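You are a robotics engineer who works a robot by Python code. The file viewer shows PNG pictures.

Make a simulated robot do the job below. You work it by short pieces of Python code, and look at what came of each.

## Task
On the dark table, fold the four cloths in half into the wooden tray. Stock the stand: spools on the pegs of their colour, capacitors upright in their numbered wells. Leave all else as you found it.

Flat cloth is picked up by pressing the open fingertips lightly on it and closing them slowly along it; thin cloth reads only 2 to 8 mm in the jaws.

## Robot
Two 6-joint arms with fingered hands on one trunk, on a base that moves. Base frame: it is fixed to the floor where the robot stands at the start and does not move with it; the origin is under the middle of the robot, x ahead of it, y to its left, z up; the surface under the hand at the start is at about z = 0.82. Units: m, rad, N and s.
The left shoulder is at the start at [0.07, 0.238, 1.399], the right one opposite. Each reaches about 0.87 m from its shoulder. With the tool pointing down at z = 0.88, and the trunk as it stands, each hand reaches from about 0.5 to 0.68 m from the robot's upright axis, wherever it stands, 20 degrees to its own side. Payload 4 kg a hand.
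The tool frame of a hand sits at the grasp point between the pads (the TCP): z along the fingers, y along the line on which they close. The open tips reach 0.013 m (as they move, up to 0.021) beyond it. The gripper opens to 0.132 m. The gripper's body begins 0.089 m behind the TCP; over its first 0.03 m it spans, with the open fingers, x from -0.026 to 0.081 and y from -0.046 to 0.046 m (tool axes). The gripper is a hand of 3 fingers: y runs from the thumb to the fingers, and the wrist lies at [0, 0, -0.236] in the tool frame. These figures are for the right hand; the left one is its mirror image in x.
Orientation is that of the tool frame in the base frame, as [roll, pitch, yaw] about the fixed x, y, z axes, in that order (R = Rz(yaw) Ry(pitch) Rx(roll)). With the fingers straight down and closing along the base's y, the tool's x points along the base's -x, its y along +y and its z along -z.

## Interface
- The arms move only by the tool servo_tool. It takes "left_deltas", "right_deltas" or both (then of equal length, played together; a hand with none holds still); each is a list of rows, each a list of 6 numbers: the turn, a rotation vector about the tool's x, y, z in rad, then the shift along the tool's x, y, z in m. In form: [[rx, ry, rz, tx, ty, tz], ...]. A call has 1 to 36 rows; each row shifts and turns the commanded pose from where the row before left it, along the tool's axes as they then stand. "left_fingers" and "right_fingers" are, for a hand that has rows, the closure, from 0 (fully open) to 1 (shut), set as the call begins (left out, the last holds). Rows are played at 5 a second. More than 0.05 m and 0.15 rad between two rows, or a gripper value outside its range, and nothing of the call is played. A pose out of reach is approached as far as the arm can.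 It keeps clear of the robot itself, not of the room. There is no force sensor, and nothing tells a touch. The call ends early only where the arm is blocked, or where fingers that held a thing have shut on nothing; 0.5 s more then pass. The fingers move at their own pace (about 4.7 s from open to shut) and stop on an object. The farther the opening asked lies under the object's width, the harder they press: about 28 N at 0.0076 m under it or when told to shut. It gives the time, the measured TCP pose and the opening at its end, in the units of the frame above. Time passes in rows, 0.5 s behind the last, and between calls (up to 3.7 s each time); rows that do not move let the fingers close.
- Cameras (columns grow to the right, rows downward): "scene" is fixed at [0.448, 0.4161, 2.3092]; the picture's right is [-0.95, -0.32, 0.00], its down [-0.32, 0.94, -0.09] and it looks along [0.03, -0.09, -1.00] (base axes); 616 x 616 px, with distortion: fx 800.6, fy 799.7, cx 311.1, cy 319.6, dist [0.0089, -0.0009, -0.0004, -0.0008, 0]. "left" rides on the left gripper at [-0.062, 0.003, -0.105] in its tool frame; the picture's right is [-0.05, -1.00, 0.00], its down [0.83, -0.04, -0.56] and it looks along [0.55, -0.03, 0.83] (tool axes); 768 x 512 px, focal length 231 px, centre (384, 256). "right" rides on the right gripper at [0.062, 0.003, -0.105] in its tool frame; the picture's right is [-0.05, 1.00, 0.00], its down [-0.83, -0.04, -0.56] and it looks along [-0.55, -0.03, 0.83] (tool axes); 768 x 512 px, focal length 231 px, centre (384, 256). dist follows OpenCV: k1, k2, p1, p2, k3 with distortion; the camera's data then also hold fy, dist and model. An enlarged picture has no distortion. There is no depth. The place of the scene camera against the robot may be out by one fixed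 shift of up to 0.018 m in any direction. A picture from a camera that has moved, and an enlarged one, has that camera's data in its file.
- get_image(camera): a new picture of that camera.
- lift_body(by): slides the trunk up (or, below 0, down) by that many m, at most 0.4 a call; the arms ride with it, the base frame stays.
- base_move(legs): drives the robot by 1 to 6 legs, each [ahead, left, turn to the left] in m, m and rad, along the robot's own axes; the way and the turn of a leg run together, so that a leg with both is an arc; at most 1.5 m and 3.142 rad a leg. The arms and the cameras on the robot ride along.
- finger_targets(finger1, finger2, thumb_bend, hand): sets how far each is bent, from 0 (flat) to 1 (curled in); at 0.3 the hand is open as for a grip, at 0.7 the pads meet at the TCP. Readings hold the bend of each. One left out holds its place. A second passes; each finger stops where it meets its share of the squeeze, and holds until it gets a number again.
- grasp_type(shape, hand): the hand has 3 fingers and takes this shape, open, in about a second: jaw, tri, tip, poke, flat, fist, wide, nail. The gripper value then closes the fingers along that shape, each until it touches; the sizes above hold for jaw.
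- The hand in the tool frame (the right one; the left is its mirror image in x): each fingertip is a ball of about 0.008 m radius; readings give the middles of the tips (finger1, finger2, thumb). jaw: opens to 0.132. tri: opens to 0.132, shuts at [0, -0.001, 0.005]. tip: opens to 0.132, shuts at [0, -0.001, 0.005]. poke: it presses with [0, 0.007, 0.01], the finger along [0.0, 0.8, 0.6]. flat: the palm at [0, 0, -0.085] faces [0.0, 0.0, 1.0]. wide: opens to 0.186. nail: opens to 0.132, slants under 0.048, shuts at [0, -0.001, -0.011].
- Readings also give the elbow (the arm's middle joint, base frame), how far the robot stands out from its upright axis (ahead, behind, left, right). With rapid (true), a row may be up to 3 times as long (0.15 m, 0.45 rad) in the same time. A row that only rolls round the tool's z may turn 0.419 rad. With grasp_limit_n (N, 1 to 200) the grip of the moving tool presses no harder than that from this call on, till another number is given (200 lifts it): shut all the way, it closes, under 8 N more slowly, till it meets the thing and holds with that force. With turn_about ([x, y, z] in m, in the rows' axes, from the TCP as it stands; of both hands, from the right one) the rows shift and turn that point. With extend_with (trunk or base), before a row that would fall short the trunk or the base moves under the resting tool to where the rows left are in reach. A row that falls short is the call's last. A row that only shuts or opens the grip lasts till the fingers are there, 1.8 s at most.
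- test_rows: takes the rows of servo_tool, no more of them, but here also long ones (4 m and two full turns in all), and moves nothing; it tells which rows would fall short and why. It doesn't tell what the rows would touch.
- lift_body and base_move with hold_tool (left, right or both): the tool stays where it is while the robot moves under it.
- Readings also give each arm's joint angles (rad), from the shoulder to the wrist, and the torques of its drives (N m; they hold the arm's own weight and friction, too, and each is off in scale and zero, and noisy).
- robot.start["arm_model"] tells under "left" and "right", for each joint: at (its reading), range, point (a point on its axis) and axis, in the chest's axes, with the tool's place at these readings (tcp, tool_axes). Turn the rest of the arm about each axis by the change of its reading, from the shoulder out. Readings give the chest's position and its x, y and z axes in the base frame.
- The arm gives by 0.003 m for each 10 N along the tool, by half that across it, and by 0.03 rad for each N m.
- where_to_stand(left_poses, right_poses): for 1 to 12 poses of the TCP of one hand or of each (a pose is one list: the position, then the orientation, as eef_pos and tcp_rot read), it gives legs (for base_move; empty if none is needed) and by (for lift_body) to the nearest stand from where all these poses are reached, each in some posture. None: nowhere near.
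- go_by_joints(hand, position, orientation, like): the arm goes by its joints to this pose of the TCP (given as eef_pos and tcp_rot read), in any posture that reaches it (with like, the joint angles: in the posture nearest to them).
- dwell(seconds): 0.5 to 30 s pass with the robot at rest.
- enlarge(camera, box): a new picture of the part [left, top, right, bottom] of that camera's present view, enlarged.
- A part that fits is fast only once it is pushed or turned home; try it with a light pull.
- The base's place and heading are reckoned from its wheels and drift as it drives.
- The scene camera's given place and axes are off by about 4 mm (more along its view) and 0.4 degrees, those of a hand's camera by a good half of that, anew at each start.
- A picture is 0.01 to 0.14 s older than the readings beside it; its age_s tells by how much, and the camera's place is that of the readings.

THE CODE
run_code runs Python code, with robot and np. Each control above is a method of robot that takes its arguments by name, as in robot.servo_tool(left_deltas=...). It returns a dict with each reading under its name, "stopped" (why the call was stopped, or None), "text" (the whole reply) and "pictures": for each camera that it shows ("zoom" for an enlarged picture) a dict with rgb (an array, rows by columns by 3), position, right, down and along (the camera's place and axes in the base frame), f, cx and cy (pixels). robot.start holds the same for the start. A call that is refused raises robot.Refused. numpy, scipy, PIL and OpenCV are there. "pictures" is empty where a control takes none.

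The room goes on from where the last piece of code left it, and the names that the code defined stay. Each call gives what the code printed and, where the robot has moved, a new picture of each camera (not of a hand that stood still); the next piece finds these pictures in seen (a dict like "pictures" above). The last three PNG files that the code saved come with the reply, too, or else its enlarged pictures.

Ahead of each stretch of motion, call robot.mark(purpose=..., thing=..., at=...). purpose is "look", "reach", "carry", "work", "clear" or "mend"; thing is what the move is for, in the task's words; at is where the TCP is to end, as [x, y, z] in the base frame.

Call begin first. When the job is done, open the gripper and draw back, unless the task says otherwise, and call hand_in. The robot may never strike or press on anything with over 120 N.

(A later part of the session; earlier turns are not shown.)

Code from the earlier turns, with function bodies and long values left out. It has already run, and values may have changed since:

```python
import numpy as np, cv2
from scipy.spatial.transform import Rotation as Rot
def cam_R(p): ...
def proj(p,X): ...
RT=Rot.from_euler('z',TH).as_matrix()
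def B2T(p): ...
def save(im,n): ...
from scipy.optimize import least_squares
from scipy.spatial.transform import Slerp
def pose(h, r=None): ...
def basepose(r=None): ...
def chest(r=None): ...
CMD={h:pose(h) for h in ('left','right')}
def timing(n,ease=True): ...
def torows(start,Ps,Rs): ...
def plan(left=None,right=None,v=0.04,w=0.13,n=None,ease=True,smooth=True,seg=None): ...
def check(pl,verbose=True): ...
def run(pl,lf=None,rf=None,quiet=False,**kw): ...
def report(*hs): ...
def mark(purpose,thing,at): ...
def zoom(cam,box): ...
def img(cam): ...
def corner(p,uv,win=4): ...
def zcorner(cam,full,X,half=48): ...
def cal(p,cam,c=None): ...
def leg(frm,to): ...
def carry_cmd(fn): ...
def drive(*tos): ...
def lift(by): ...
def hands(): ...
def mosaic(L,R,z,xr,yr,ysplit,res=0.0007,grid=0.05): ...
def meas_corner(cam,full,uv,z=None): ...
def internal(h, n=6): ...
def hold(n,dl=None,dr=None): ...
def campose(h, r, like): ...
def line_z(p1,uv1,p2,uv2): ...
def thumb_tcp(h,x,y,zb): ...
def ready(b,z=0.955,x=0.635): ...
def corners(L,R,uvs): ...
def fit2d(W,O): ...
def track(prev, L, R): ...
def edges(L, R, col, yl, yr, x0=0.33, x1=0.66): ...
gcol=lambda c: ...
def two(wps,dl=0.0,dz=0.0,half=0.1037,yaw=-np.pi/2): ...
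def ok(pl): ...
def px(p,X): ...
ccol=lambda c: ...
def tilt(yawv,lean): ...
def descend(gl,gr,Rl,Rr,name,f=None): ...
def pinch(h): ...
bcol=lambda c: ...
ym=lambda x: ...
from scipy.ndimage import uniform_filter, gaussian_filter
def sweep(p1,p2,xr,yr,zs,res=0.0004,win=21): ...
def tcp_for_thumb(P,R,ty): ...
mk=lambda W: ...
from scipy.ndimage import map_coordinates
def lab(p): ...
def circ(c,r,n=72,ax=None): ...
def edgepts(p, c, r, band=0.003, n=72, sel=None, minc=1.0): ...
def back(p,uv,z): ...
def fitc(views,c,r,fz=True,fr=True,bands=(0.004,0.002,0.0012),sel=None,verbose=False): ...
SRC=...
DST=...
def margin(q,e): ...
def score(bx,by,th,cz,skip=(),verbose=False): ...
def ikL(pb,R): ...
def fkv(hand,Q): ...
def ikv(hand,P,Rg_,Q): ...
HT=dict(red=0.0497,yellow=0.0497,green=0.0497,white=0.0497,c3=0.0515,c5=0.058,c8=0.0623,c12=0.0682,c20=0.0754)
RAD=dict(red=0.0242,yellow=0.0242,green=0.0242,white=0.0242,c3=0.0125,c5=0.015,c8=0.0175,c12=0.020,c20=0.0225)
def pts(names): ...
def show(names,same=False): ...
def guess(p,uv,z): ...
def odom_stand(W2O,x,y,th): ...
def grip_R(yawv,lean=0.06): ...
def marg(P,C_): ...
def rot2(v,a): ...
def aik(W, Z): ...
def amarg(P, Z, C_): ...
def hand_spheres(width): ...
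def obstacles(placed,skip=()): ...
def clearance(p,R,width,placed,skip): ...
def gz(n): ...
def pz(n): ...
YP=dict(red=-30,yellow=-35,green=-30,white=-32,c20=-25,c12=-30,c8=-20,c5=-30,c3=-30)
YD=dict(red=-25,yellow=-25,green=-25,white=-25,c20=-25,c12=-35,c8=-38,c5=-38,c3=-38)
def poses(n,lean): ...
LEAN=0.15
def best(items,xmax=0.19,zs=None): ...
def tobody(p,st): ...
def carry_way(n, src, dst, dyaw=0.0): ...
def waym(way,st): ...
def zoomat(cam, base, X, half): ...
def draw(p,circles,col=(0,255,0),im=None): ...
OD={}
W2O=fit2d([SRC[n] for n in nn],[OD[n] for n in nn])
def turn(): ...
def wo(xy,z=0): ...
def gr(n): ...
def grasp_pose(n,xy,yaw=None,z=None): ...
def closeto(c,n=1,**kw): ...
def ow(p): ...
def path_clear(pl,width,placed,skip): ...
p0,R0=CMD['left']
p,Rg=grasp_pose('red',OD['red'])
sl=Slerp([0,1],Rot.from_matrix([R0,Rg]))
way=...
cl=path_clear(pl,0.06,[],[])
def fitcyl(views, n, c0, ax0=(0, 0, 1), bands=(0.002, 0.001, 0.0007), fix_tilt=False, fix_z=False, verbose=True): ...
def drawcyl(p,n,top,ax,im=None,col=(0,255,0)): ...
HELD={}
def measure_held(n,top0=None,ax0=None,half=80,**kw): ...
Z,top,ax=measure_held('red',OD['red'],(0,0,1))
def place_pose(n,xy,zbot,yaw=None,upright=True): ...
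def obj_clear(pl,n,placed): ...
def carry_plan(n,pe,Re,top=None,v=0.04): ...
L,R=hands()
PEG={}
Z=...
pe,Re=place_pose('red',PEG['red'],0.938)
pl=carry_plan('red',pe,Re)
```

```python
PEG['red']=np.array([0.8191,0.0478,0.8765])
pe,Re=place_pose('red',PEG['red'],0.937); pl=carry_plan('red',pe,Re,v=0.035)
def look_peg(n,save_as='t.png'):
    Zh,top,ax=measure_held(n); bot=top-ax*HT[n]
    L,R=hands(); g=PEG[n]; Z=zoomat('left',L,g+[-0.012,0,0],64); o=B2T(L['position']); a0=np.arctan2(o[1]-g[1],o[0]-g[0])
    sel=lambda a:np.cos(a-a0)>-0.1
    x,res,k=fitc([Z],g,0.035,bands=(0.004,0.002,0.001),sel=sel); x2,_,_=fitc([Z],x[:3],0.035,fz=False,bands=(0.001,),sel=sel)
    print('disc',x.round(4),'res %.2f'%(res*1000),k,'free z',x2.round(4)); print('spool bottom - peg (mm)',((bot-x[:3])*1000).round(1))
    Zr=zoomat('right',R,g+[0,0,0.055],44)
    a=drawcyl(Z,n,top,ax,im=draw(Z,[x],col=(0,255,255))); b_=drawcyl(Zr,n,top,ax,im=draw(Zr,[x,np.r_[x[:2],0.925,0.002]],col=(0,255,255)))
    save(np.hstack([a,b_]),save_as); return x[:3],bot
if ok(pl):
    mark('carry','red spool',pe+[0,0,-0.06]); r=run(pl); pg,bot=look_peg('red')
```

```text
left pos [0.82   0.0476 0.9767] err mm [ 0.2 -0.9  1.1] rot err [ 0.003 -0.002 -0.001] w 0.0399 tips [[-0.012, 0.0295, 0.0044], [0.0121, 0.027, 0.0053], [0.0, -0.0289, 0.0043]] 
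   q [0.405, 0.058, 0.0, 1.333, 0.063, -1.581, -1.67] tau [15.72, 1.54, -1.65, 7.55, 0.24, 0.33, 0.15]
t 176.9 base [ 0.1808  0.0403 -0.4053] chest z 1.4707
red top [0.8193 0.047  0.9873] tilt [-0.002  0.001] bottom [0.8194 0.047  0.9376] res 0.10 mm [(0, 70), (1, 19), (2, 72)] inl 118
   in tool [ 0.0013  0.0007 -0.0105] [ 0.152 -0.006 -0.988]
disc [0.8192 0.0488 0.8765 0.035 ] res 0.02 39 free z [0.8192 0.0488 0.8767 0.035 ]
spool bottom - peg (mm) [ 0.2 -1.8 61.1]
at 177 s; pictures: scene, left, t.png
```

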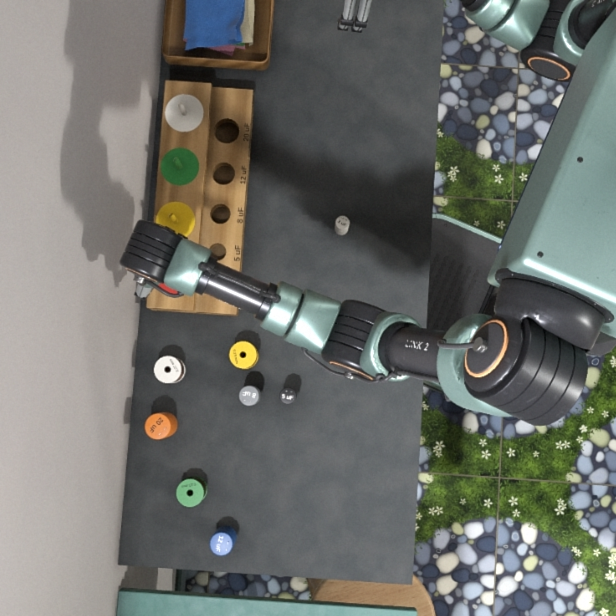

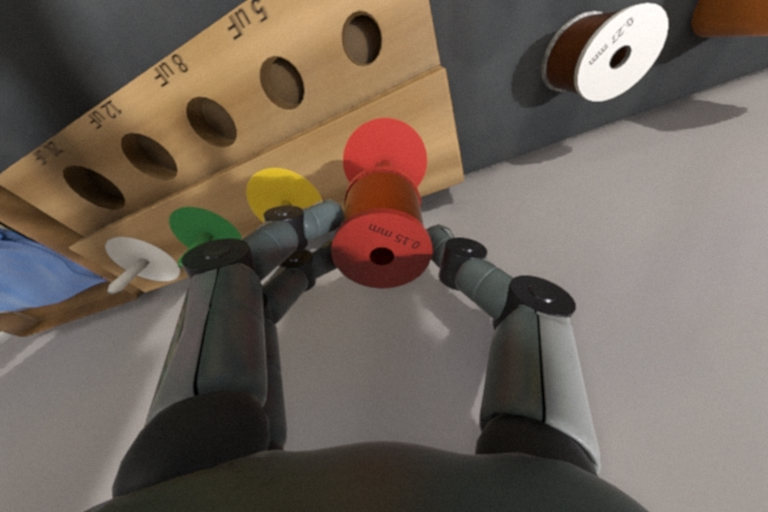

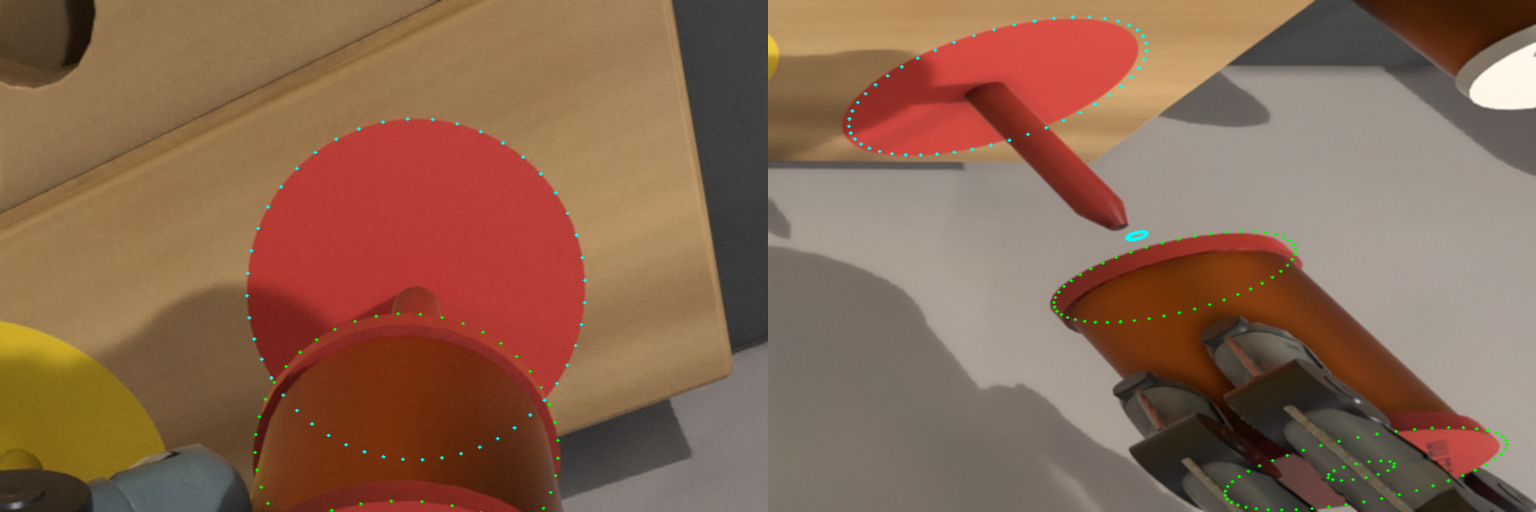

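```python
def lower(n,dxy,dz,first=0.007,v=0.014):
    p0,R0=CMD['left']; d=np.r_[dxy,0]
    rows=max(2,int(np.ceil((abs(dz)-first)/v))); zs=[first*0.7,first*1.6]+list(first*1.6+(abs(dz)-first*1.6)*timing(rows+1)) if abs(dz)>0.03 else [first*0.7,first*1.6]+list(first*1.6+(abs(dz)-first*1.6)*timing(3))
    Ps=np.array([p0+d-[0,0,z] for z in zs]); Rs=np.array([R0]*len(Ps))
    return {'left':(torows(CMD['left'],Ps,Rs),Ps,Rs)}
pl=lower('red',[-0.0001,0.0013],-0.0605); print(np.round(pl['left'][1],4))
if ok(pl):
    r=run(pl); Z,top,ax=measure_held('red'); R=cal(img('right'),'right'); Zr=zoomat('right',R,PEG['red']+[0,0,0.025],44)
    save(np.hstack([drawcyl(Z,'red',top,ax),drawcyl(Zr,'red',top,ax)]),'t.png')
```

```text
[[0.8197 0.0497 0.9707]
 [0.8197 0.0497 0.9644]
 [0.8197 0.0497 0.9586]
 [0.8197 0.0497 0.947 ]
 [0.8197 0.0497 0.9325]
 [0.8197 0.0497 0.9209]
 [0.8197 0.0497 0.9151]]
left pos [0.8209 0.0496 0.916 ] err mm [ 1.2 -0.2  0.9] rot err [ 0.003 -0.001  0.001] w 0.0399 tips [[-0.012, 0.0295, 0.0044], [0.0121, 0.027, 0.0053], [0.0, -0.0289, 0.0043]] 
   q [0.41, 0.056, 0.0, 1.134, 0.063, -1.388, -1.682] tau [16.64, 0.11, -1.84, 7.38, 0.11, 0.31, 0.25]
t 178.7 base [ 0.1808  0.0403 -0.4053] chest z 1.4707
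red top [0.8203 0.0491 0.9267] tilt [-0.002  0.003] bottom [0.8204 0.0489 0.877 ] res 0.10 mm [(0, 70), (1, 21), (2, 69)] inl 110
   in tool [ 0.0013  0.0007 -0.0106] [ 0.15  -0.008 -0.989]
at 179 s; pictures: scene, left, t.png
```

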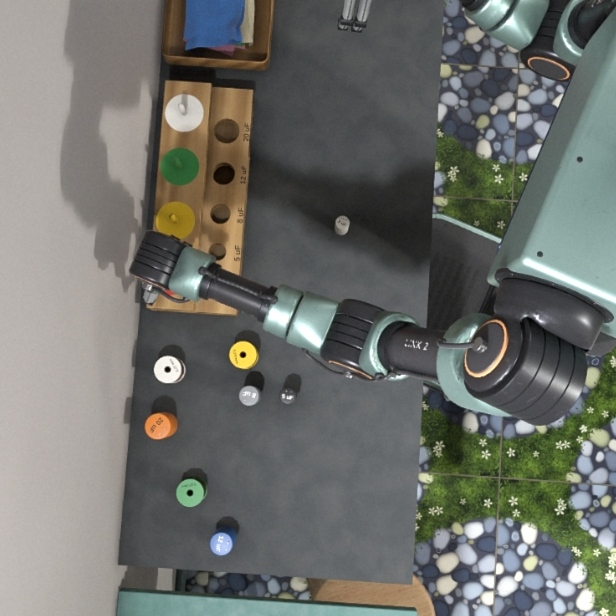

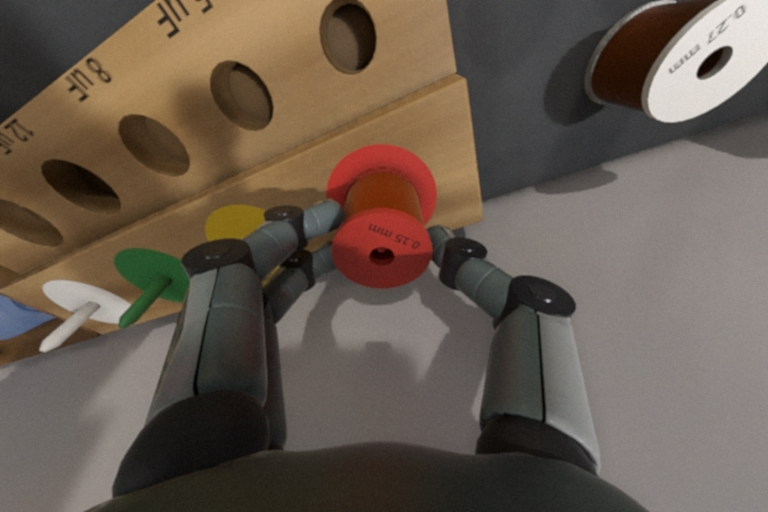

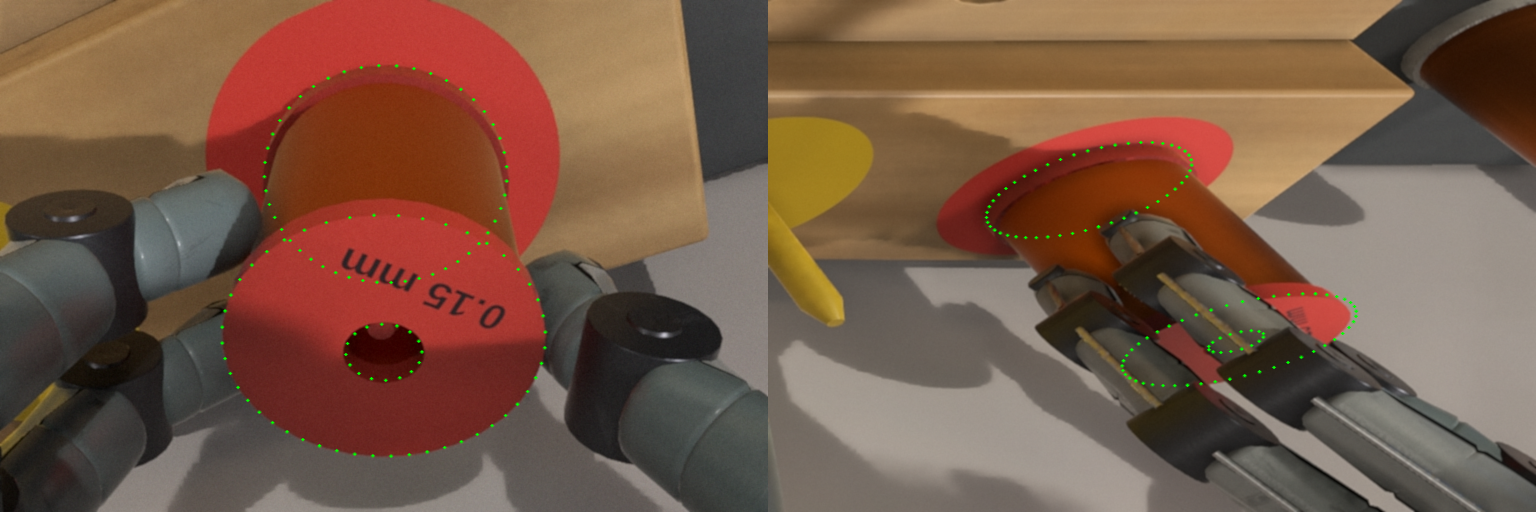

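```python
PLACED=['red']
def width2c(w): return 0.545-(w-0.06)/0.138
def reach_plan(n,xy,rise=0.04,above=0.035,top=None,v=0.04,yaw=None):
    p,Rg=grasp_pose(n,xy,yaw); pe=p.copy(); pe[2]=0.82+HT[n]+(0.008 if n[0]=='c' else 0)+above
    p0,R0=CMD['left']; sl=Slerp([0,1],Rot.from_matrix([R0,Rg])); d=(pe-p0)*[1,1,0]; D=np.linalg.norm(d); u=d/D
    top=p0[2]+rise+0.012 if top is None else top
    way=[(p0+[0,0,rise*0.6],R0),(p0+u*0.012+[0,0,rise],sl(0.012/D).as_matrix()),(np.r_[(p0+u*0.07)[:2],top],sl(0.07/D).as_matrix()),(np.r_[(pe-u*0.03)[:2],max(pe[2]+0.025,min(top,0.935))],sl(1-0.03/D).as_matrix()),(pe,Rg)]
    return plan(left=way,v=v)
def look_src(n,g=None,half=64):
    L=cal(img('left'),'left'); g=wo(SRC[n],0.82+HT[n]) if g is None else g; Z=zoomat('left',L,g+[0,0,-0.015],half)
    x,res,k=fitc([Z],g,RAD[n],bands=(0.0025,0.0015,0.001)); print(n,'expected',g.round(4),'found',x.round(4),'res %.2f'%(res*1000),k)
    save(draw(Z,[x,np.r_[x[:2],0.82,x[3]]]),'t.png'); OD[n]=x[:3].copy(); return k>=40 and res<0.0003
pl=reach_plan('yellow',wo(SRC['yellow']),v=0.035); cl=path_clear(pl,0.06,PLACED,[]); print(cl)
if ok(pl) and min(c[0] for c in cl)>3:
    mark('clear','red spool',CMD['left'][0]+[0,0,0.04]); r=closeto(0.545)
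    if r['left_gripper_width']>0.055:
        mark('reach','yellow spool',grasp_pose('yellow',wo(SRC['yellow']))[0]); r=run(pl); print(look_src('yellow'))
```

```text
[(6, 'red'), (17, 'red'), (28, 'red'), (44, 'red'), (66, 'red'), (74, 'front'), (53, 'yellow'), (34, 'yellow'), (24, 'yellow')]
left pos [0.8201 0.0491 0.9158] err mm [ 0.4 -0.6  0.7] rot err [ 0.003 -0.002  0.001] w 0.0594 tips [[-0.0118, 0.0382, 0.0051], [0.0125, 0.0375, 0.0047], [-0.0006, -0.0399, 0.0039]] 
   q [0.408, 0.054, 0.0, 1.134, 0.061, -1.388, -1.681] tau [14.45, 0.86, -1.62, 6.76, 0.12, 0.14, 0.16]
t 179.9 base [ 0.1808  0.0403 -0.4053] chest z 1.4707
left pos [0.6883 0.1904 0.9055] err mm [ 0.3 -0.4  0.8] rot err [ 0.001 -0.001 -0.001] w 0.0594 tips [[-0.0118, 0.0382, 0.0051], [0.0124, 0.0384, 0.0051], [-0.0006, -0.0399, 0.0039]] 
   q [-0.168, 0.38, 0.0, 1.735, 0.405, -1.407, -1.775] tau [6.44, 5.33, -1.76, 6.42, 0.15, 0.16, 0.15]
t 182.2 base [ 0.1808  0.0403 -0.4053] chest z 1.4707
yellow expected [0.6885 0.1894 0.8697] found [0.6889 0.1896 0.8697 0.0242] res 0.07 57
True
at 182 s; pictures: scene, left, t.png
```

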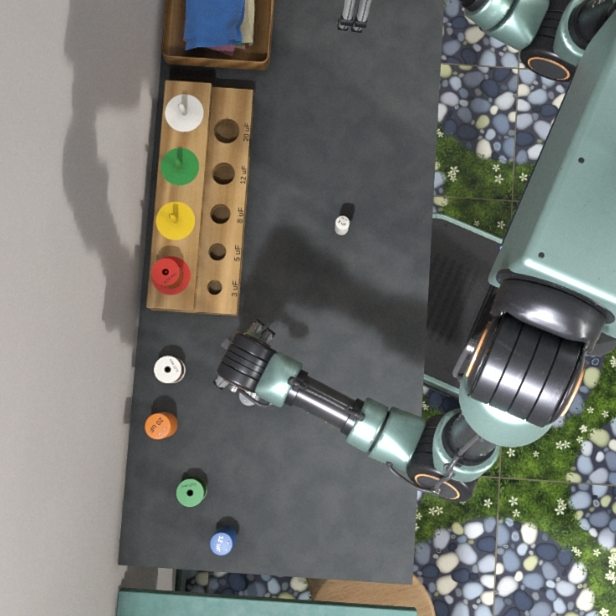

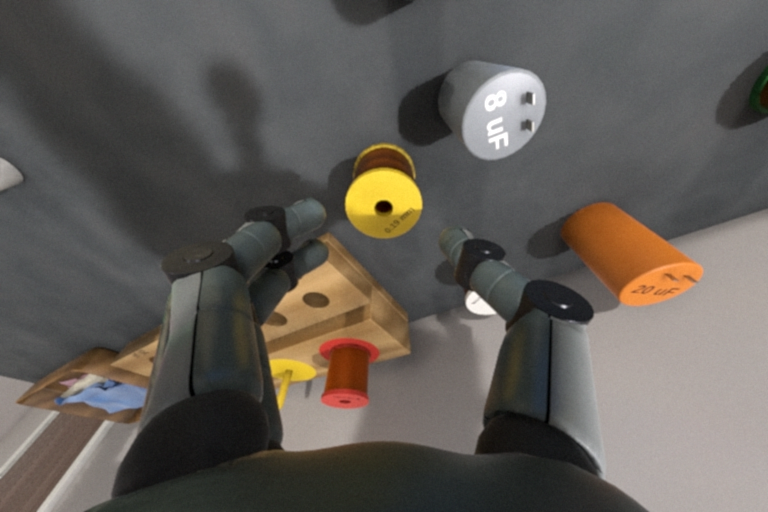

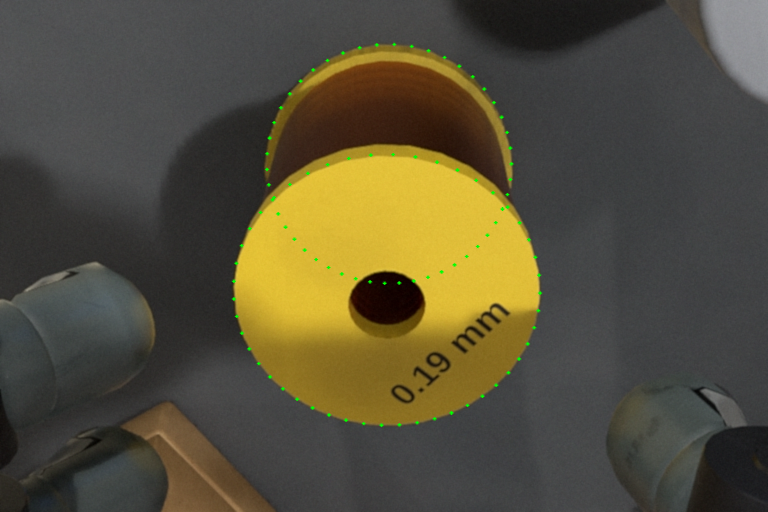

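```python
def pick(n,name,force=12,yaw=None):
    p,Rg=grasp_pose(n,OD[n],yaw); p=p-[0.0007,0,0.0003]
    pl=plan(left=[(p,Rg)],v=0.02)
    if not ok(pl): return False
    mark('reach',name,p); r=run(pl,quiet=True)
    if r.get('stopped'): return False
    g=OD[n].copy()
    if not look_src(n,g,half=90) or np.linalg.norm(OD[n]-g)>0.002: print('not where expected'); return False
    r=closeto(1.0,grasp_limit_n=force)
    Z,top,ax=measure_held(n,OD[n],(0,0,1),half=80 if HT[n]<0.06 else 96); save(drawcyl(Z,n,top,ax),'t.png')
    return abs(r['left_gripper_width']-(2*gr(n)-0.002))<0.006 and abs(ax[2])>0.998
if pick('yellow','yellow spool'):
    PEG['yellow']=np.array([0.8131,-0.0514,0.8765])
    pe,Re=place_pose('yellow',PEG['yellow'],0.935); pl=carry_plan('yellow',pe,Re,top=pe[2]+0.012,v=0.035)
    c1=obj_clear(pl,'yellow',PLACED); c2=path_clear(pl,0.04,PLACED,['yellow']); print(c1,c2)
    if ok(pl) and min(c[0] for c in c1+c2)>10:
        mark('carry','yellow spool',pe+[0,0,-0.058]); r=run(pl); pg,bot=look_peg('yellow')
```

```text
yellow expected [0.6889 0.1896 0.8697] found [0.6893 0.1896 0.8697 0.0242] res 0.06 66
left pos [0.6887 0.1911 0.8581] err mm [1.1 0.1 0.4] rot err [ 0.001 -0.001 -0.001] w 0.0402 tips [[-0.0127, 0.0275, 0.0052], [0.0122, 0.0279, 0.0048], [0.0, -0.0284, 0.0038]] 
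   q [-0.141, 0.323, 0.0, 1.569, 0.363, -1.281, -1.841] tau [6.68, 3.91, -1.62, 6.79, 0.25, 0.17, 0.16]
t 184.9 base [ 0.1808  0.0403 -0.4053] chest z 1.4707
yellow top [0.6893 0.1899 0.8698] tilt [ 0.004 -0.   ] bottom [0.6891 0.1899 0.8201] res 0.13 mm [(0, 69), (1, 25), (2, 72)] inl 124
   in tool [ 0.003   0.0006 -0.0113] [ 0.152 -0.004 -0.988]
[(32, 'c8'), (32, 'c8'), (47, 'front'), (61, 'front'), (78, 'back'), (60, 'red'), (36, 'red'), (23, 'red'), (22, 'red'), (29, 'red'), (43, 'red'), (52, 'red')] [(23, 'c8'), (31, 'c8'), (58, 'c8'), (86, 'front'), (102, 'red'), (84, 'red'), (68, 'red'), (51, 'red'), (47, 'red'), (49, 'red'), (38, 'wall'), (32, 'wall')]
left pos [ 0.8135 -0.0497  0.9736] err mm [1.2 0.5 0.6] rot err [-0.002 -0.003 -0.001] w 0.0402 tips [[-0.0127, 0.0275, 0.0052], [0.0122, 0.0279, 0.0048], [0.0, -0.0284, 0.0038]] 
   q [0.525, -0.136, 0.0, 1.129, -0.117, -1.497, -1.6] tau [17.16, -1.71, -1.76, 7.9, 0.24, 0.26, 0.13]
t 188.5 base [ 0.1808  0.0403 -0.4053] chest z 1.4707
yellow top [ 0.8142 -0.0513  0.9848] tilt [ 0.005 -0.007] bottom [ 0.8139 -0.0509  0.9351] res 0.12 mm [(0, 68), (1, 16), (2, 71)] inl 114
   in tool [ 0.003   0.001  -0.0108] [ 0.164  0.    -0.986]
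disc [ 0.8131 -0.0511  0.8765  0.035 ] res 0.03 38 free z [ 0.813 -0.051  0.877  0.035]
spool bottom - peg (mm) [ 0.8  0.2 58.6]
at 189 s; pictures: scene, left, t.png
```

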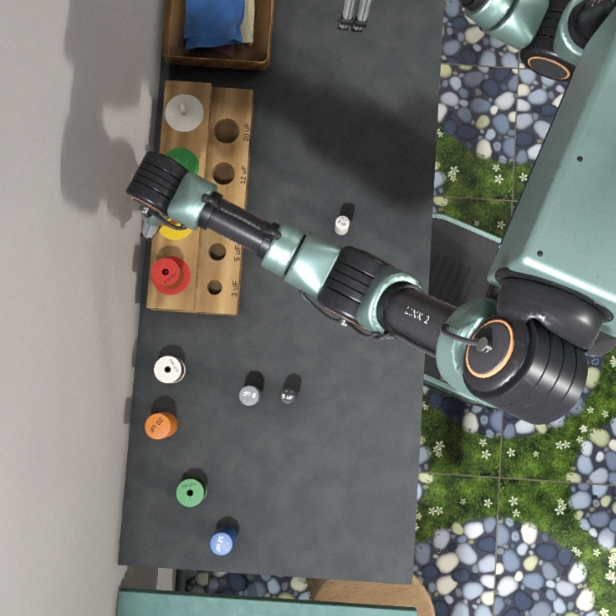

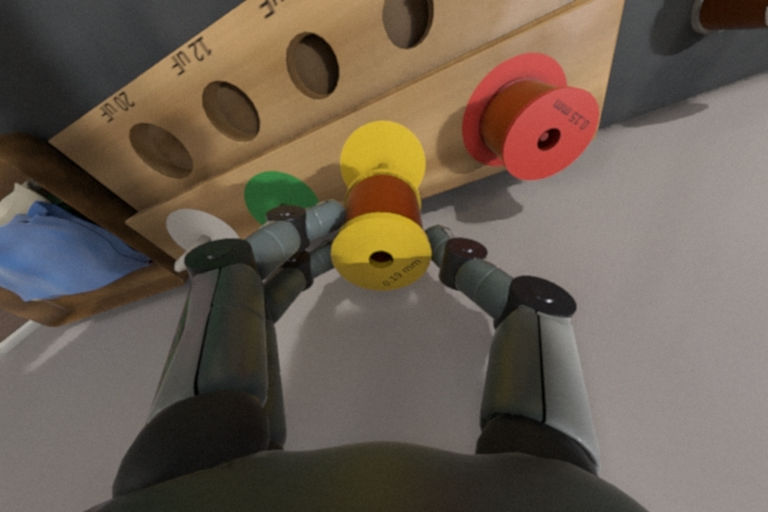

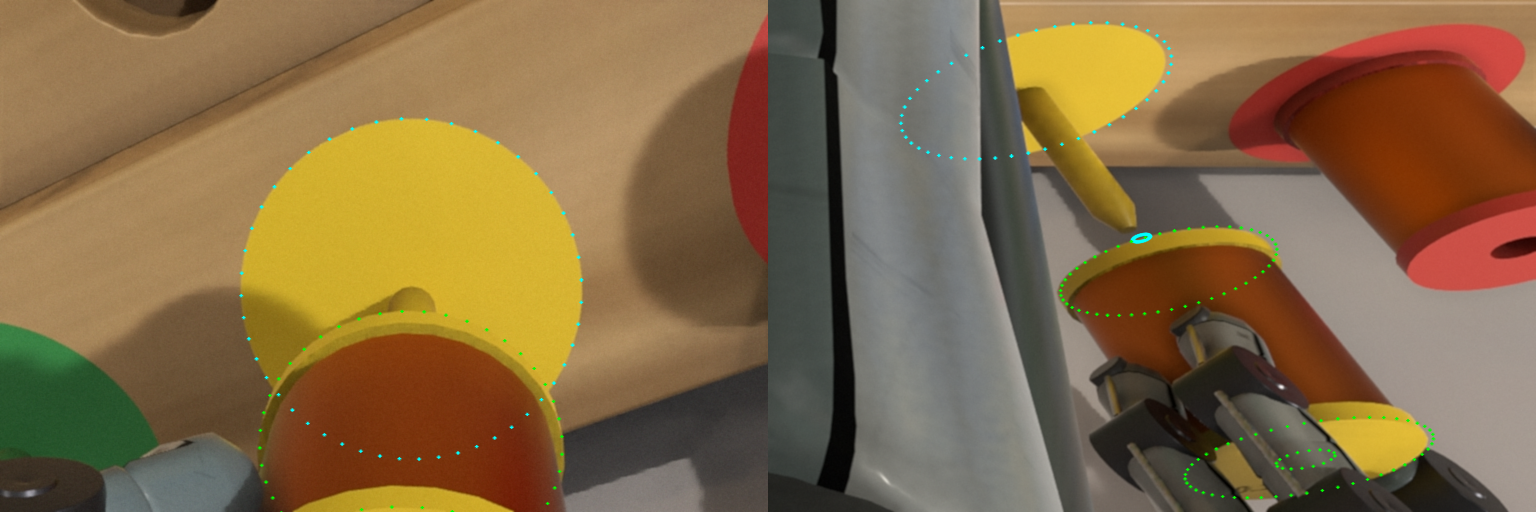

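```python
def seat(n,dxy,dz,zexp):
    t0=HELD[n][0].copy(); a0=HELD[n][1].copy(); pl=lower(n,dxy,dz)
    if not ok(pl): return False
    r=run(pl); Z,top,ax=measure_held(n,half=80 if HT[n]<0.06 else 96); save(drawcyl(Z,n,top,ax),'seat.png')
    slip=np.linalg.norm(HELD[n][0]-t0); zb=top[2]-HT[n]*ax[2]; print('slip %.1f mm'%(slip*1000),'bottom z %.4f'%zb)
    return (not r.get('stopped')) and slip<0.003 and abs(zb-zexp)<0.002 and ax[2]>0.998
if seat('yellow',[-0.0009,-0.0002],-0.0585,0.8768):
    PLACED=['red','yellow']
    pl=reach_plan('green',wo(SRC['green']),v=0.045,top=0.972); cl=path_clear(pl,0.06,PLACED,[]); print(cl)
    if ok(pl) and min(c[0] for c in cl)>3:
        mark('clear','yellow spool',CMD['left'][0]+[0,0,0.04]); r=closeto(0.545)
        if r['left_gripper_width']>0.055:
            mark('reach','green spool',grasp_pose('green',wo(SRC['green']))[0]); r=run(pl); print(look_src('green'))
```

```text
left pos [ 0.8128 -0.0505  0.915 ] err mm [ 1.4 -0.   0.5] rot err [-0.002 -0.003 -0.001] w 0.0402 tips [[-0.0127, 0.0275, 0.0052], [0.0122, 0.0279, 0.0048], [0.0, -0.0284, 0.0038]] 
   q [0.552, -0.124, 0.0, 0.902, -0.108, -1.297, -1.581] tau [17.59, -2.61, -1.81, 7.74, 0.09, 0.16, 0.2]
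t 190.5 base [ 0.1808  0.0403 -0.4053] chest z 1.4707
yellow top [ 0.8135 -0.0519  0.9263] tilt [ 0.    -0.002] bottom [ 0.8135 -0.0518  0.8766] res 0.12 mm [(0, 71), (1, 22), (2, 72)] inl 107
   in tool [ 0.0031  0.0009 -0.0109] [ 0.158 -0.002 -0.987]
slip 0.1 mm bottom z 0.8766
[(6, 'yellow'), (19, 'yellow'), (33, 'red'), (35, 'red'), (34, 'red'), (47, 'red'), (62, 'wall'), (55, 'c20'), (42, 'c20'), (41, 'c20'), (46, 'c20'), (53, 'c20'), (37, 'green'), (24, 'green')]
left pos [ 0.8126 -0.0504  0.9151] err mm [1.2 0.  0.6] rot err [-0.002 -0.003 -0.001] w 0.06 tips [[-0.0131, 0.0371, 0.0047], [0.0119, 0.0378, 0.0048], [-0.0003, -0.0394, 0.0044]] 
   q [0.552, -0.124, 0.0, 0.901, -0.108, -1.297, -1.581] tau [16.13, -1.63, -1.77, 6.84, 0.1, 0.13, 0.19]
t 191.7 base [ 0.1808  0.0403 -0.4053] chest z 1.4707
left pos [0.7791 0.4351 0.9049] err mm [1.7 0.2 0.2] rot err [-0.005  0.003 -0.002] w 0.06 tips [[-0.0131, 0.0371, 0.0047], [0.0119, 0.0378, 0.0048], [-0.0003, -0.0394, 0.0044]] 
   q [-0.063, 0.869, 0.0, 1.124, 1.033, -1.101, -2.14] tau [6.73, 13.37, -1.56, 3.97, 0.13, 0.01, 0.2]
t 195.5 base [ 0.1808  0.0403 -0.4053] chest z 1.4707
green expected [0.7782 0.4337 0.8697] found [0.7779 0.4339 0.8697 0.0242] res 0.10 52
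True
at 196 s; pictures: scene, left, seat.png, t.png
```

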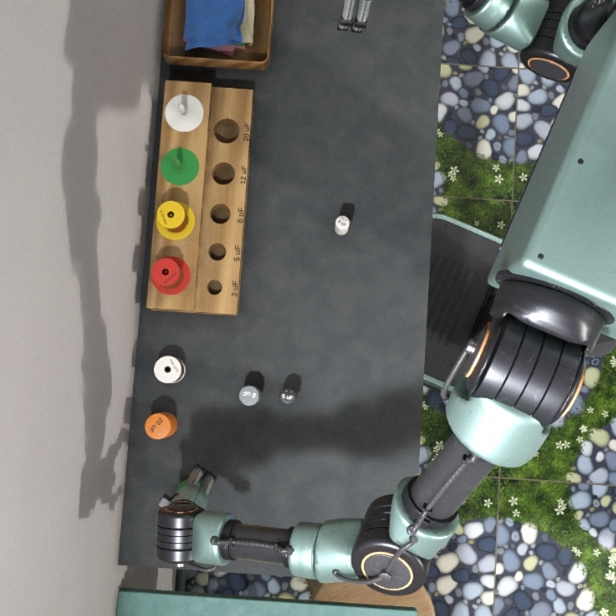

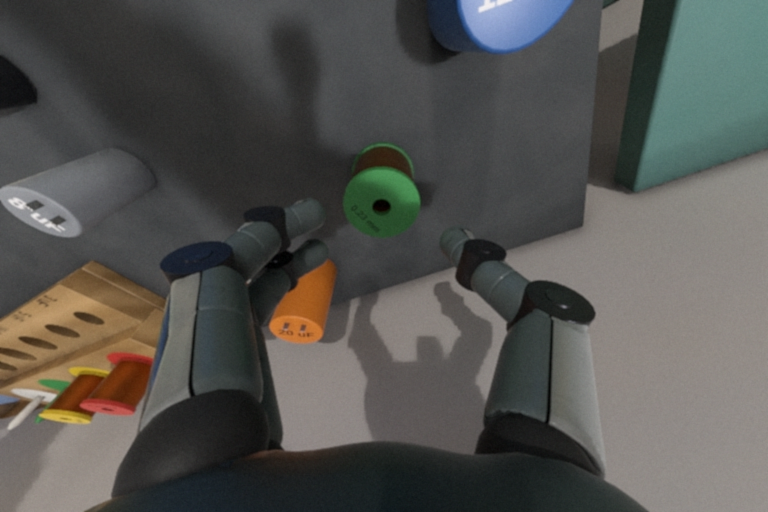

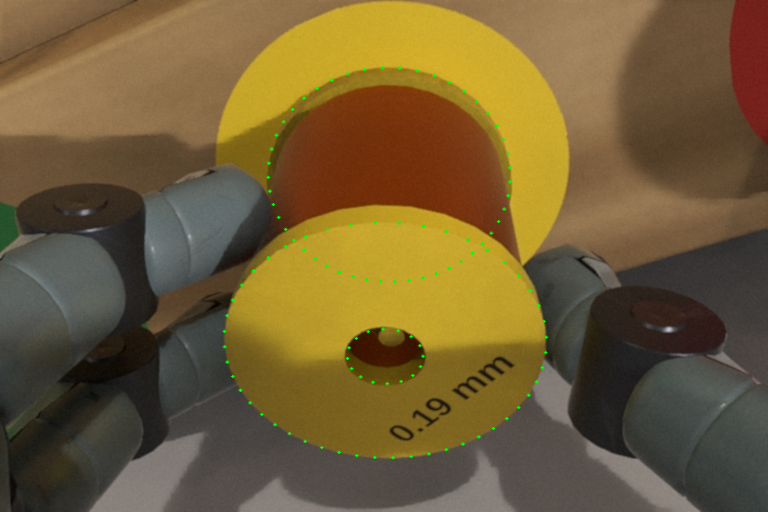

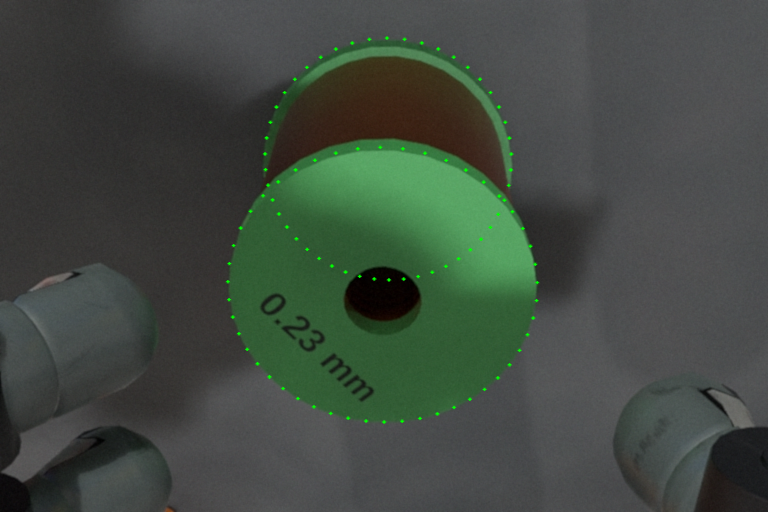

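```python
p,Rg=grasp_pose('green',OD['green']); print(p,pose('left')[0])
mark('reach','green spool',p); r=lift(p[2]-pose('left')[0][2]); CMD['left']=internal('left'); CMD['right']=internal('right'); report()
g=OD['green'].copy()
if look_src('green',g,half=90) and np.linalg.norm(OD['green']-g)<0.002:
    e=grasp_pose('green',OD['green'])[0]-pose('left')[0]; print('off mm',(e*1000).round(1))
    if np.abs(e).max()<0.003:
        r=closeto(1.0,grasp_limit_n=12); Z,top,ax=measure_held('green',OD['green'],(0,0,1)); save(drawcyl(Z,'green',top,ax),'t.png')
b=basepose(); print('true stand',ow([b[0],b[1],0]),b[2]-turn())
```

```text
[0.7772 0.4352 0.858 ] [0.7791 0.4351 0.9049]
left pos [0.7785 0.4356 0.8584] err mm [-0.2  1.2  0.8] rot err [-0.003  0.005 -0.003] w 0.06 tips [[-0.0131, 0.0371, 0.0047], [0.0119, 0.0378, 0.0048], [-0.0003, -0.0394, 0.0044]] 
   q [-0.065, 0.869, 0.0, 1.124, 1.033, -1.101, -2.14] tau [7.83, 12.63, -1.72, 3.45, 0.11, 0.06, 0.16]
right pos [ 0.5072 -0.3857  0.9944] err mm [-0.3  0.7  0.5] rot err [ 0.002 -0.002  0.001] w 0.0594 tips [[0.0125, 0.0379, 0.0054], [-0.012, 0.0377, 0.0049], [0.0001, -0.0397, 0.0044]] 
   q [0.103, 0.108, 0.0, 1.948, 0.119, -1.899, -1.878] tau [7.69, 0.93, 0.24, 5.03, -0.1, 0.22, 0.0]
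t 196.7 base [ 0.1808  0.0403 -0.4053] chest z 1.4239
green expected [0.7779 0.4339 0.8697] found [0.7784 0.4335 0.8697 0.0242] res 0.11 65
off mm [-0.7 -0.8 -0.4]
left pos [0.7786 0.4352 0.8576] err mm [-0.   0.7  0. ] rot err [-0.003  0.005 -0.003] w 0.0402 tips [[-0.0121, 0.0288, 0.0046], [0.0118, 0.0279, 0.0048], [-0.0004, -0.028, 0.0037]] 
   q [-0.063, 0.867, 0.0, 1.122, 1.031, -1.101, -2.14] tau [7.57, 13.5, -2.11, 3.9, 0.14, 0.14, 0.18]
t 198.4 base [ 0.1808  0.0403 -0.4053] chest z 1.4239
green top [0.7785 0.4337 0.8696] tilt [ 0.005 -0.001] bottom [0.7783 0.4337 0.8199] res 0.15 mm [(0, 69), (1, 24), (2, 72)] inl 110
   in tool [ 0.0025  0.0014 -0.0118] [ 0.154  0.004 -0.988]
true stand [0.1768 0.0473 0.    ] -0.3491959587482412
at 198 s; pictures: scene, right, left, t.png
```

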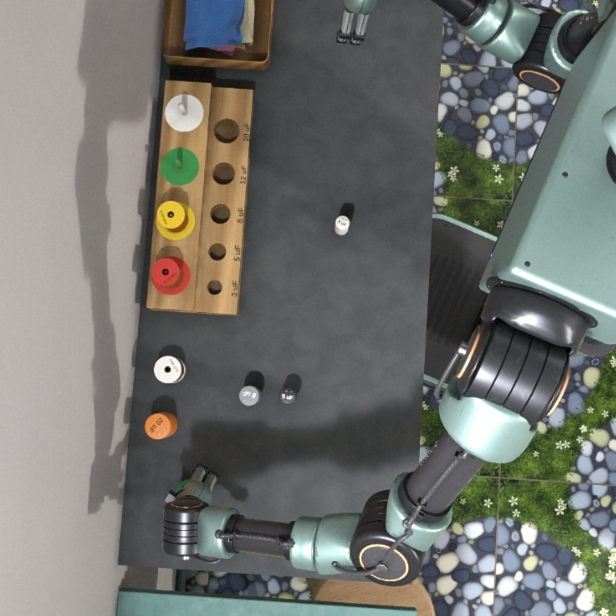

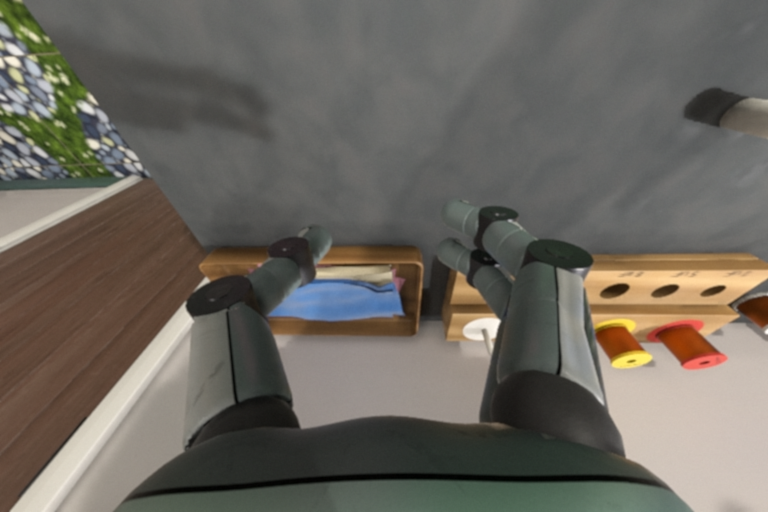

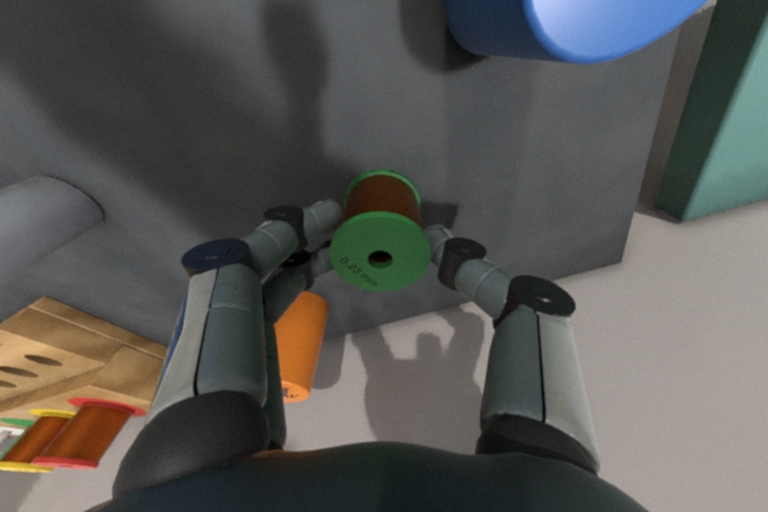

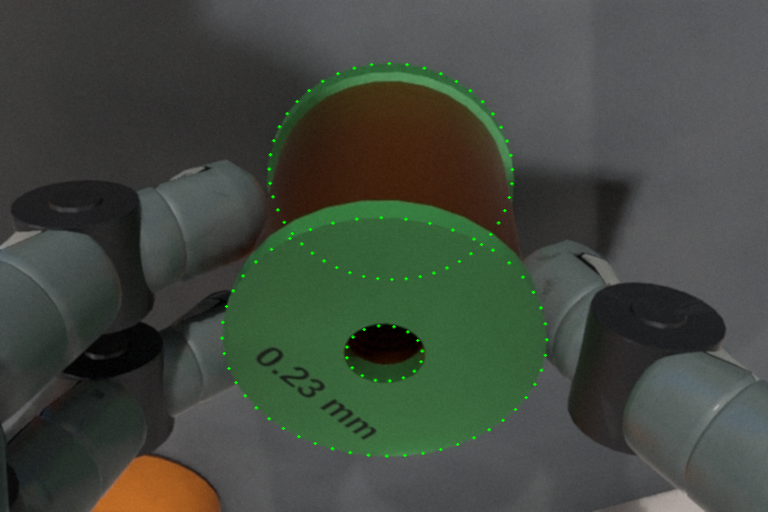

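```python
cz_=chest()[0][2]
def stand_for(ways,cz,xr=(0.1,0.186),yr=(-0.3,0.25),tr=(-0.7,0.1),k=4):
    P=np.array([w[0] for w in ways]);Z=np.array([w[1][:,2] for w in ways])
    C_=np.stack(np.meshgrid(np.arange(xr[0],xr[1],0.005),np.arange(yr[0],yr[1],0.01),np.arange(tr[0],tr[1],0.025),[cz],indexing='ij'),-1).reshape(-1,4)
    m=amarg(P,Z,C_).min(1)
    for i in np.argsort(-m)[:k]: print(C_[i].round(3),'%.3f'%m[i])
    return C_[m.argmax()]
ways=carry_way('green',SRC['green'],DST['green'])[3:]+carry_way('white',SRC['white'],DST['white'])+carry_way('c20',SRC['c20'],DST['c20'])
WB=stand_for(ways,cz_); print(waym(ways,WB))
ways=carry_way('c12',SRC['c12'],DST['c12'])[3:]+sum([carry_way(n,SRC[n],DST[n]) for n in ('c8','c5','c3')],[])
WD=stand_for(ways,cz_); print(waym(ways,WD))
WC=stand_for(carry_way('c12',SRC['c12'],DST['c12'])[:3],cz_,yr=(-0.1,0.08),tr=(-0.4,-0.1))
```

```text
[ 0.185 -0.09  -0.375  1.424] 0.029
[ 0.185 -0.1   -0.375  1.424] 0.026
[ 0.18  -0.08  -0.4    1.424] 0.026
[ 0.18  -0.09  -0.4    1.424] 0.025
[44 46 60 71 53 70 84 53 62 55 29 30 45 32 71 45 33 43]
[ 0.18  -0.24   0.     1.424] 0.048
[ 0.165 -0.23  -0.025  1.424] 0.047
[ 0.155 -0.22  -0.05   1.424] 0.047
[ 0.175 -0.24   0.     1.424] 0.047
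[ 72  49  78  80  50  66  87  70  52  75  82  73  57  48  83  59  80  76
 103  84  48  48  62  80  61]
[ 0.185  0.07  -0.1    1.424] 0.070
[ 0.18   0.07  -0.125  1.424] 0.068
[ 0.18   0.07  -0.1    1.424] 0.067
[ 0.175  0.07  -0.125  1.424] 0.066
at 198 s; pictures: none, as the robot has not moved
```

```python
WB=(0.184,-0.088,-0.375); SB=odom_stand(W2O,*WB); b=basepose(); print(SB,b)
pe,Re=place_pose('green',wo((0.752,0.14)),0.947,yaw=np.radians(YD['green'])+0.026)
p0,R0=CMD['left']; sl=Slerp([0,1],Rot.from_matrix([R0,Re])); d=(pe-p0)*[1,1,0]; D=np.linalg.norm(d); u=d/D
pl=plan(left=[(p0+[0,0,0.035],R0),(p0+u*0.018+[0,0,0.075],sl(0.06).as_matrix()),(np.r_[(p0+u*0.09)[:2],0.965],sl(0.3).as_matrix()),(pe,Re)],v=0.04)
c1=obj_clear(pl,'green',PLACED); c2=path_clear(pl,0.04,PLACED,['green']); print(c1,c2); check(pl)
if ok(pl) and min(c[0] for c in c1+c2)>10:
    mark('carry','green spool',wo(DST['green'],0.915)); r=run(pl)
    if not r.get('stopped'):
        r=drive(SB); CMD['left']=internal('left'); CMD['right']=internal('right'); report('left')
```

```text
(np.float64(0.18038129429362532), np.float64(-0.09522748033855517), np.float64(-0.43109408755489687)) [ 0.1808  0.0403 -0.4053]
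[(59, 'c12'), (61, 'c12'), (63, 'c20'), (40, 'c20'), (30, 'c20'), (34, 'c20'), (49, 'c20'), (72, 'white'), (76, 'white'), (70, 'red'), (46, 'red'), (37, 'red')] [(52, 'c12'), (67, 'c12'), (65, 'c20'), (60, 'c20'), (63, 'c20'), (60, 'c20'), (67, 'c20'), (85, 'c20'), (92, 'wall'), (79, 'red'), (65, 'red'), (61, 'red')]
left 12 rows; max ik err 0.0000 at 0 q end [ 0.21  0.19  1.77  0.21 -1.82 -1.59] min [-0.22  0.19  1.17  0.21 -1.82 -2.1 ] max [ 0.21  1.09  1.8   1.16 -1.11 -1.54]
every row is in reach
left fingertips at the last pose, as now bent (base frame): [[0.69, 0.273, 0.978], [0.713, 0.269, 0.982], [0.713, 0.326, 0.981]]
left pos [0.7603 0.1029 0.9849] err mm [0.  0.8 0.2] rot err [ 0.     0.    -0.002] w 0.0402 tips [[-0.0121, 0.0288, 0.0046], [0.0118, 0.0279, 0.0048], [-0.0004, -0.028, 0.0037]] 
   q [0.201, 0.19, 0.0, 1.782, 0.209, -1.824, -1.588] tau [12.26, 3.12, -1.78, 7.36, 0.26, 0.31, 0.22]
t 201.8 base [ 0.1808  0.0403 -0.4053] chest z 1.4239
legs [[ 0.055 -0.124 -0.026]] -> [ 0.1845 -0.099  -0.4273]
left pos [ 0.7598 -0.0481  0.9842] err mm [-0.3 -0.2 -0.1] rot err [-0.001 -0.001  0.001] w 0.0402 tips [[-0.0121, 0.0288, 0.0046], [0.0118, 0.0279, 0.0048], [-0.0004, -0.028, 0.0037]] 
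   q [0.199, 0.19, 0.0, 1.782, 0.209, -1.822, -1.588] tau [12.2, 3.17, -1.97, 7.55, 0.16, 0.18, 0.23]
t 203.8 base [ 0.1845 -0.099  -0.4273] chest z 1.4239
at 204 s; pictures: scene, right, left
```

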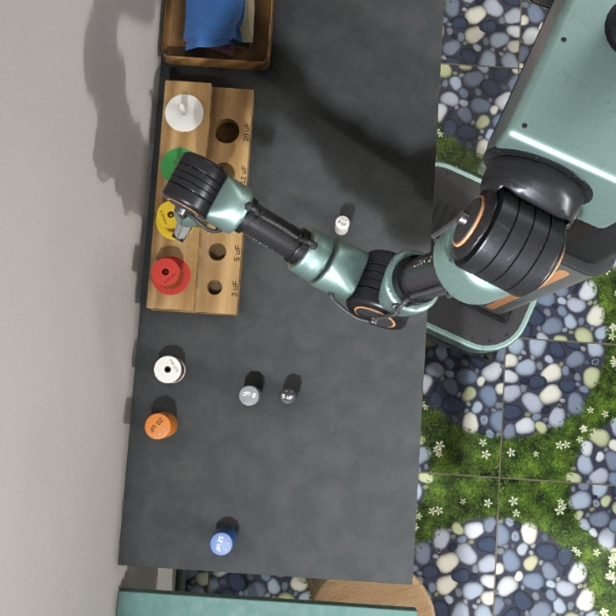

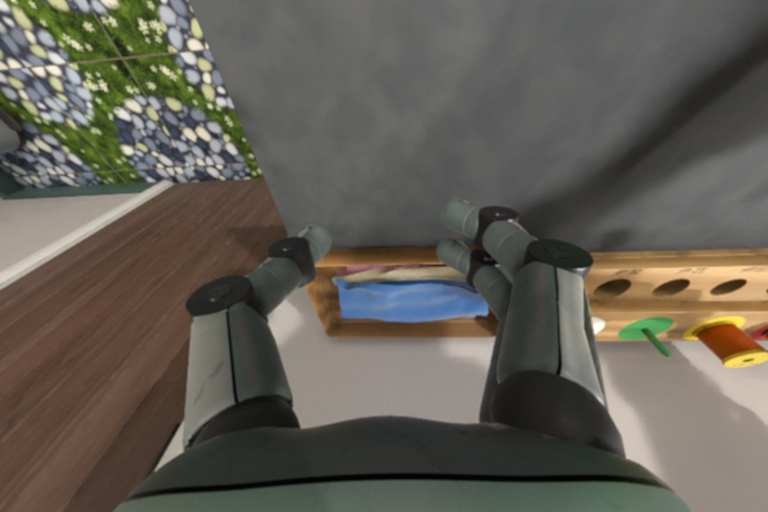

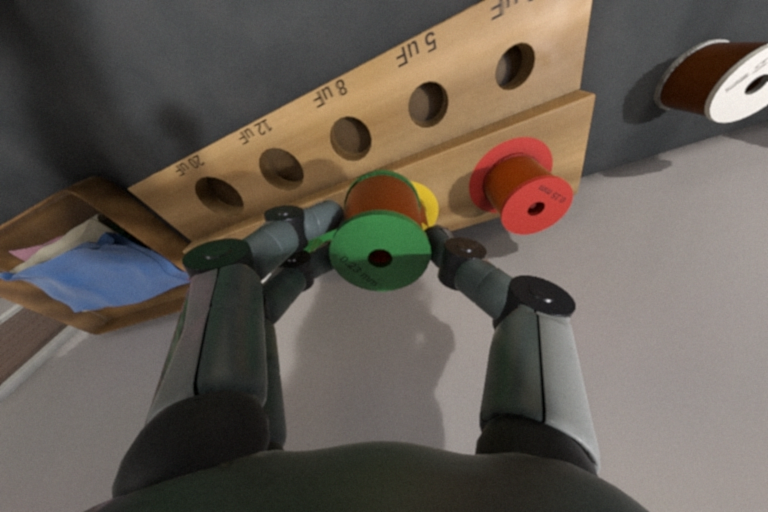

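```python
WR=dict(c3=0.0137,c5=0.0162,c8=0.0187,c12=0.0212,c20=0.0237); WELL={}
def look_wells(names,bands=(0.008,0.004,0.002,0.001),zr=0.856,half=44):
    L=cal(img('left'),'left'); tiles=[]; out={}
    for n in names:
        g=wo(DST[n],zr); Z=zoomat('left',L,g,half); x,res,k=fitc([Z],g,WR[n],bands=bands); x2,res2,k2=fitc([Z],x[:3],WR[n],fr=False,bands=(0.001,))
        print(n,g.round(4),x.round(4),'res %.2f'%(res*1000),k,'free r',x2.round(4)); out[n]=x[:3]; tiles.append(cv2.resize(draw(Z,[x]),(512,341)))
    while len(tiles)%3: tiles.append(tiles[0]*0)
    save(np.vstack([np.hstack(tiles[i:i+3]) for i in range(0,len(tiles),3)]),'t.png'); return out
WELL=look_wells(list(WR))
_=fit2d([DST[n] for n in WELL],[WELL[n] for n in WELL])
```

```text
c3 [0.7433 0.0663 0.856 ] [0.7432 0.0649 0.856  0.0137] res 0.08 72 free r [0.7432 0.0649 0.856  0.0137]
c5 [0.7393 0.0007 0.856 ] [ 0.7392 -0.0003  0.856   0.0162] res 0.08 72 free r [ 0.7392 -0.0003  0.856   0.0162]
c8 [ 0.7351 -0.0698  0.856 ] [ 0.7349 -0.0707  0.856   0.0187] res 0.09 72 free r [ 0.7349 -0.0707  0.856   0.0186]
c12 [ 0.7305 -0.1454  0.856 ] [ 0.7302 -0.1461  0.856   0.0212] res 0.12 72 free r [ 0.7302 -0.1461  0.856   0.0211]
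c20 [ 0.7258 -0.2259  0.856 ] [ 0.7253 -0.2266  0.856   0.0237] res 0.15 66 free r [ 0.7253 -0.2266  0.856   0.0236]
odom turn -0.0575 shift at the place [-0.0019 -0.0392] resid mm [[0.1, 0.4], [-0.0, 0.1], [-0.1, -0.0], [-0.0, -0.2], [0.0, -0.2]]
at 204 s; pictures: t.png
```

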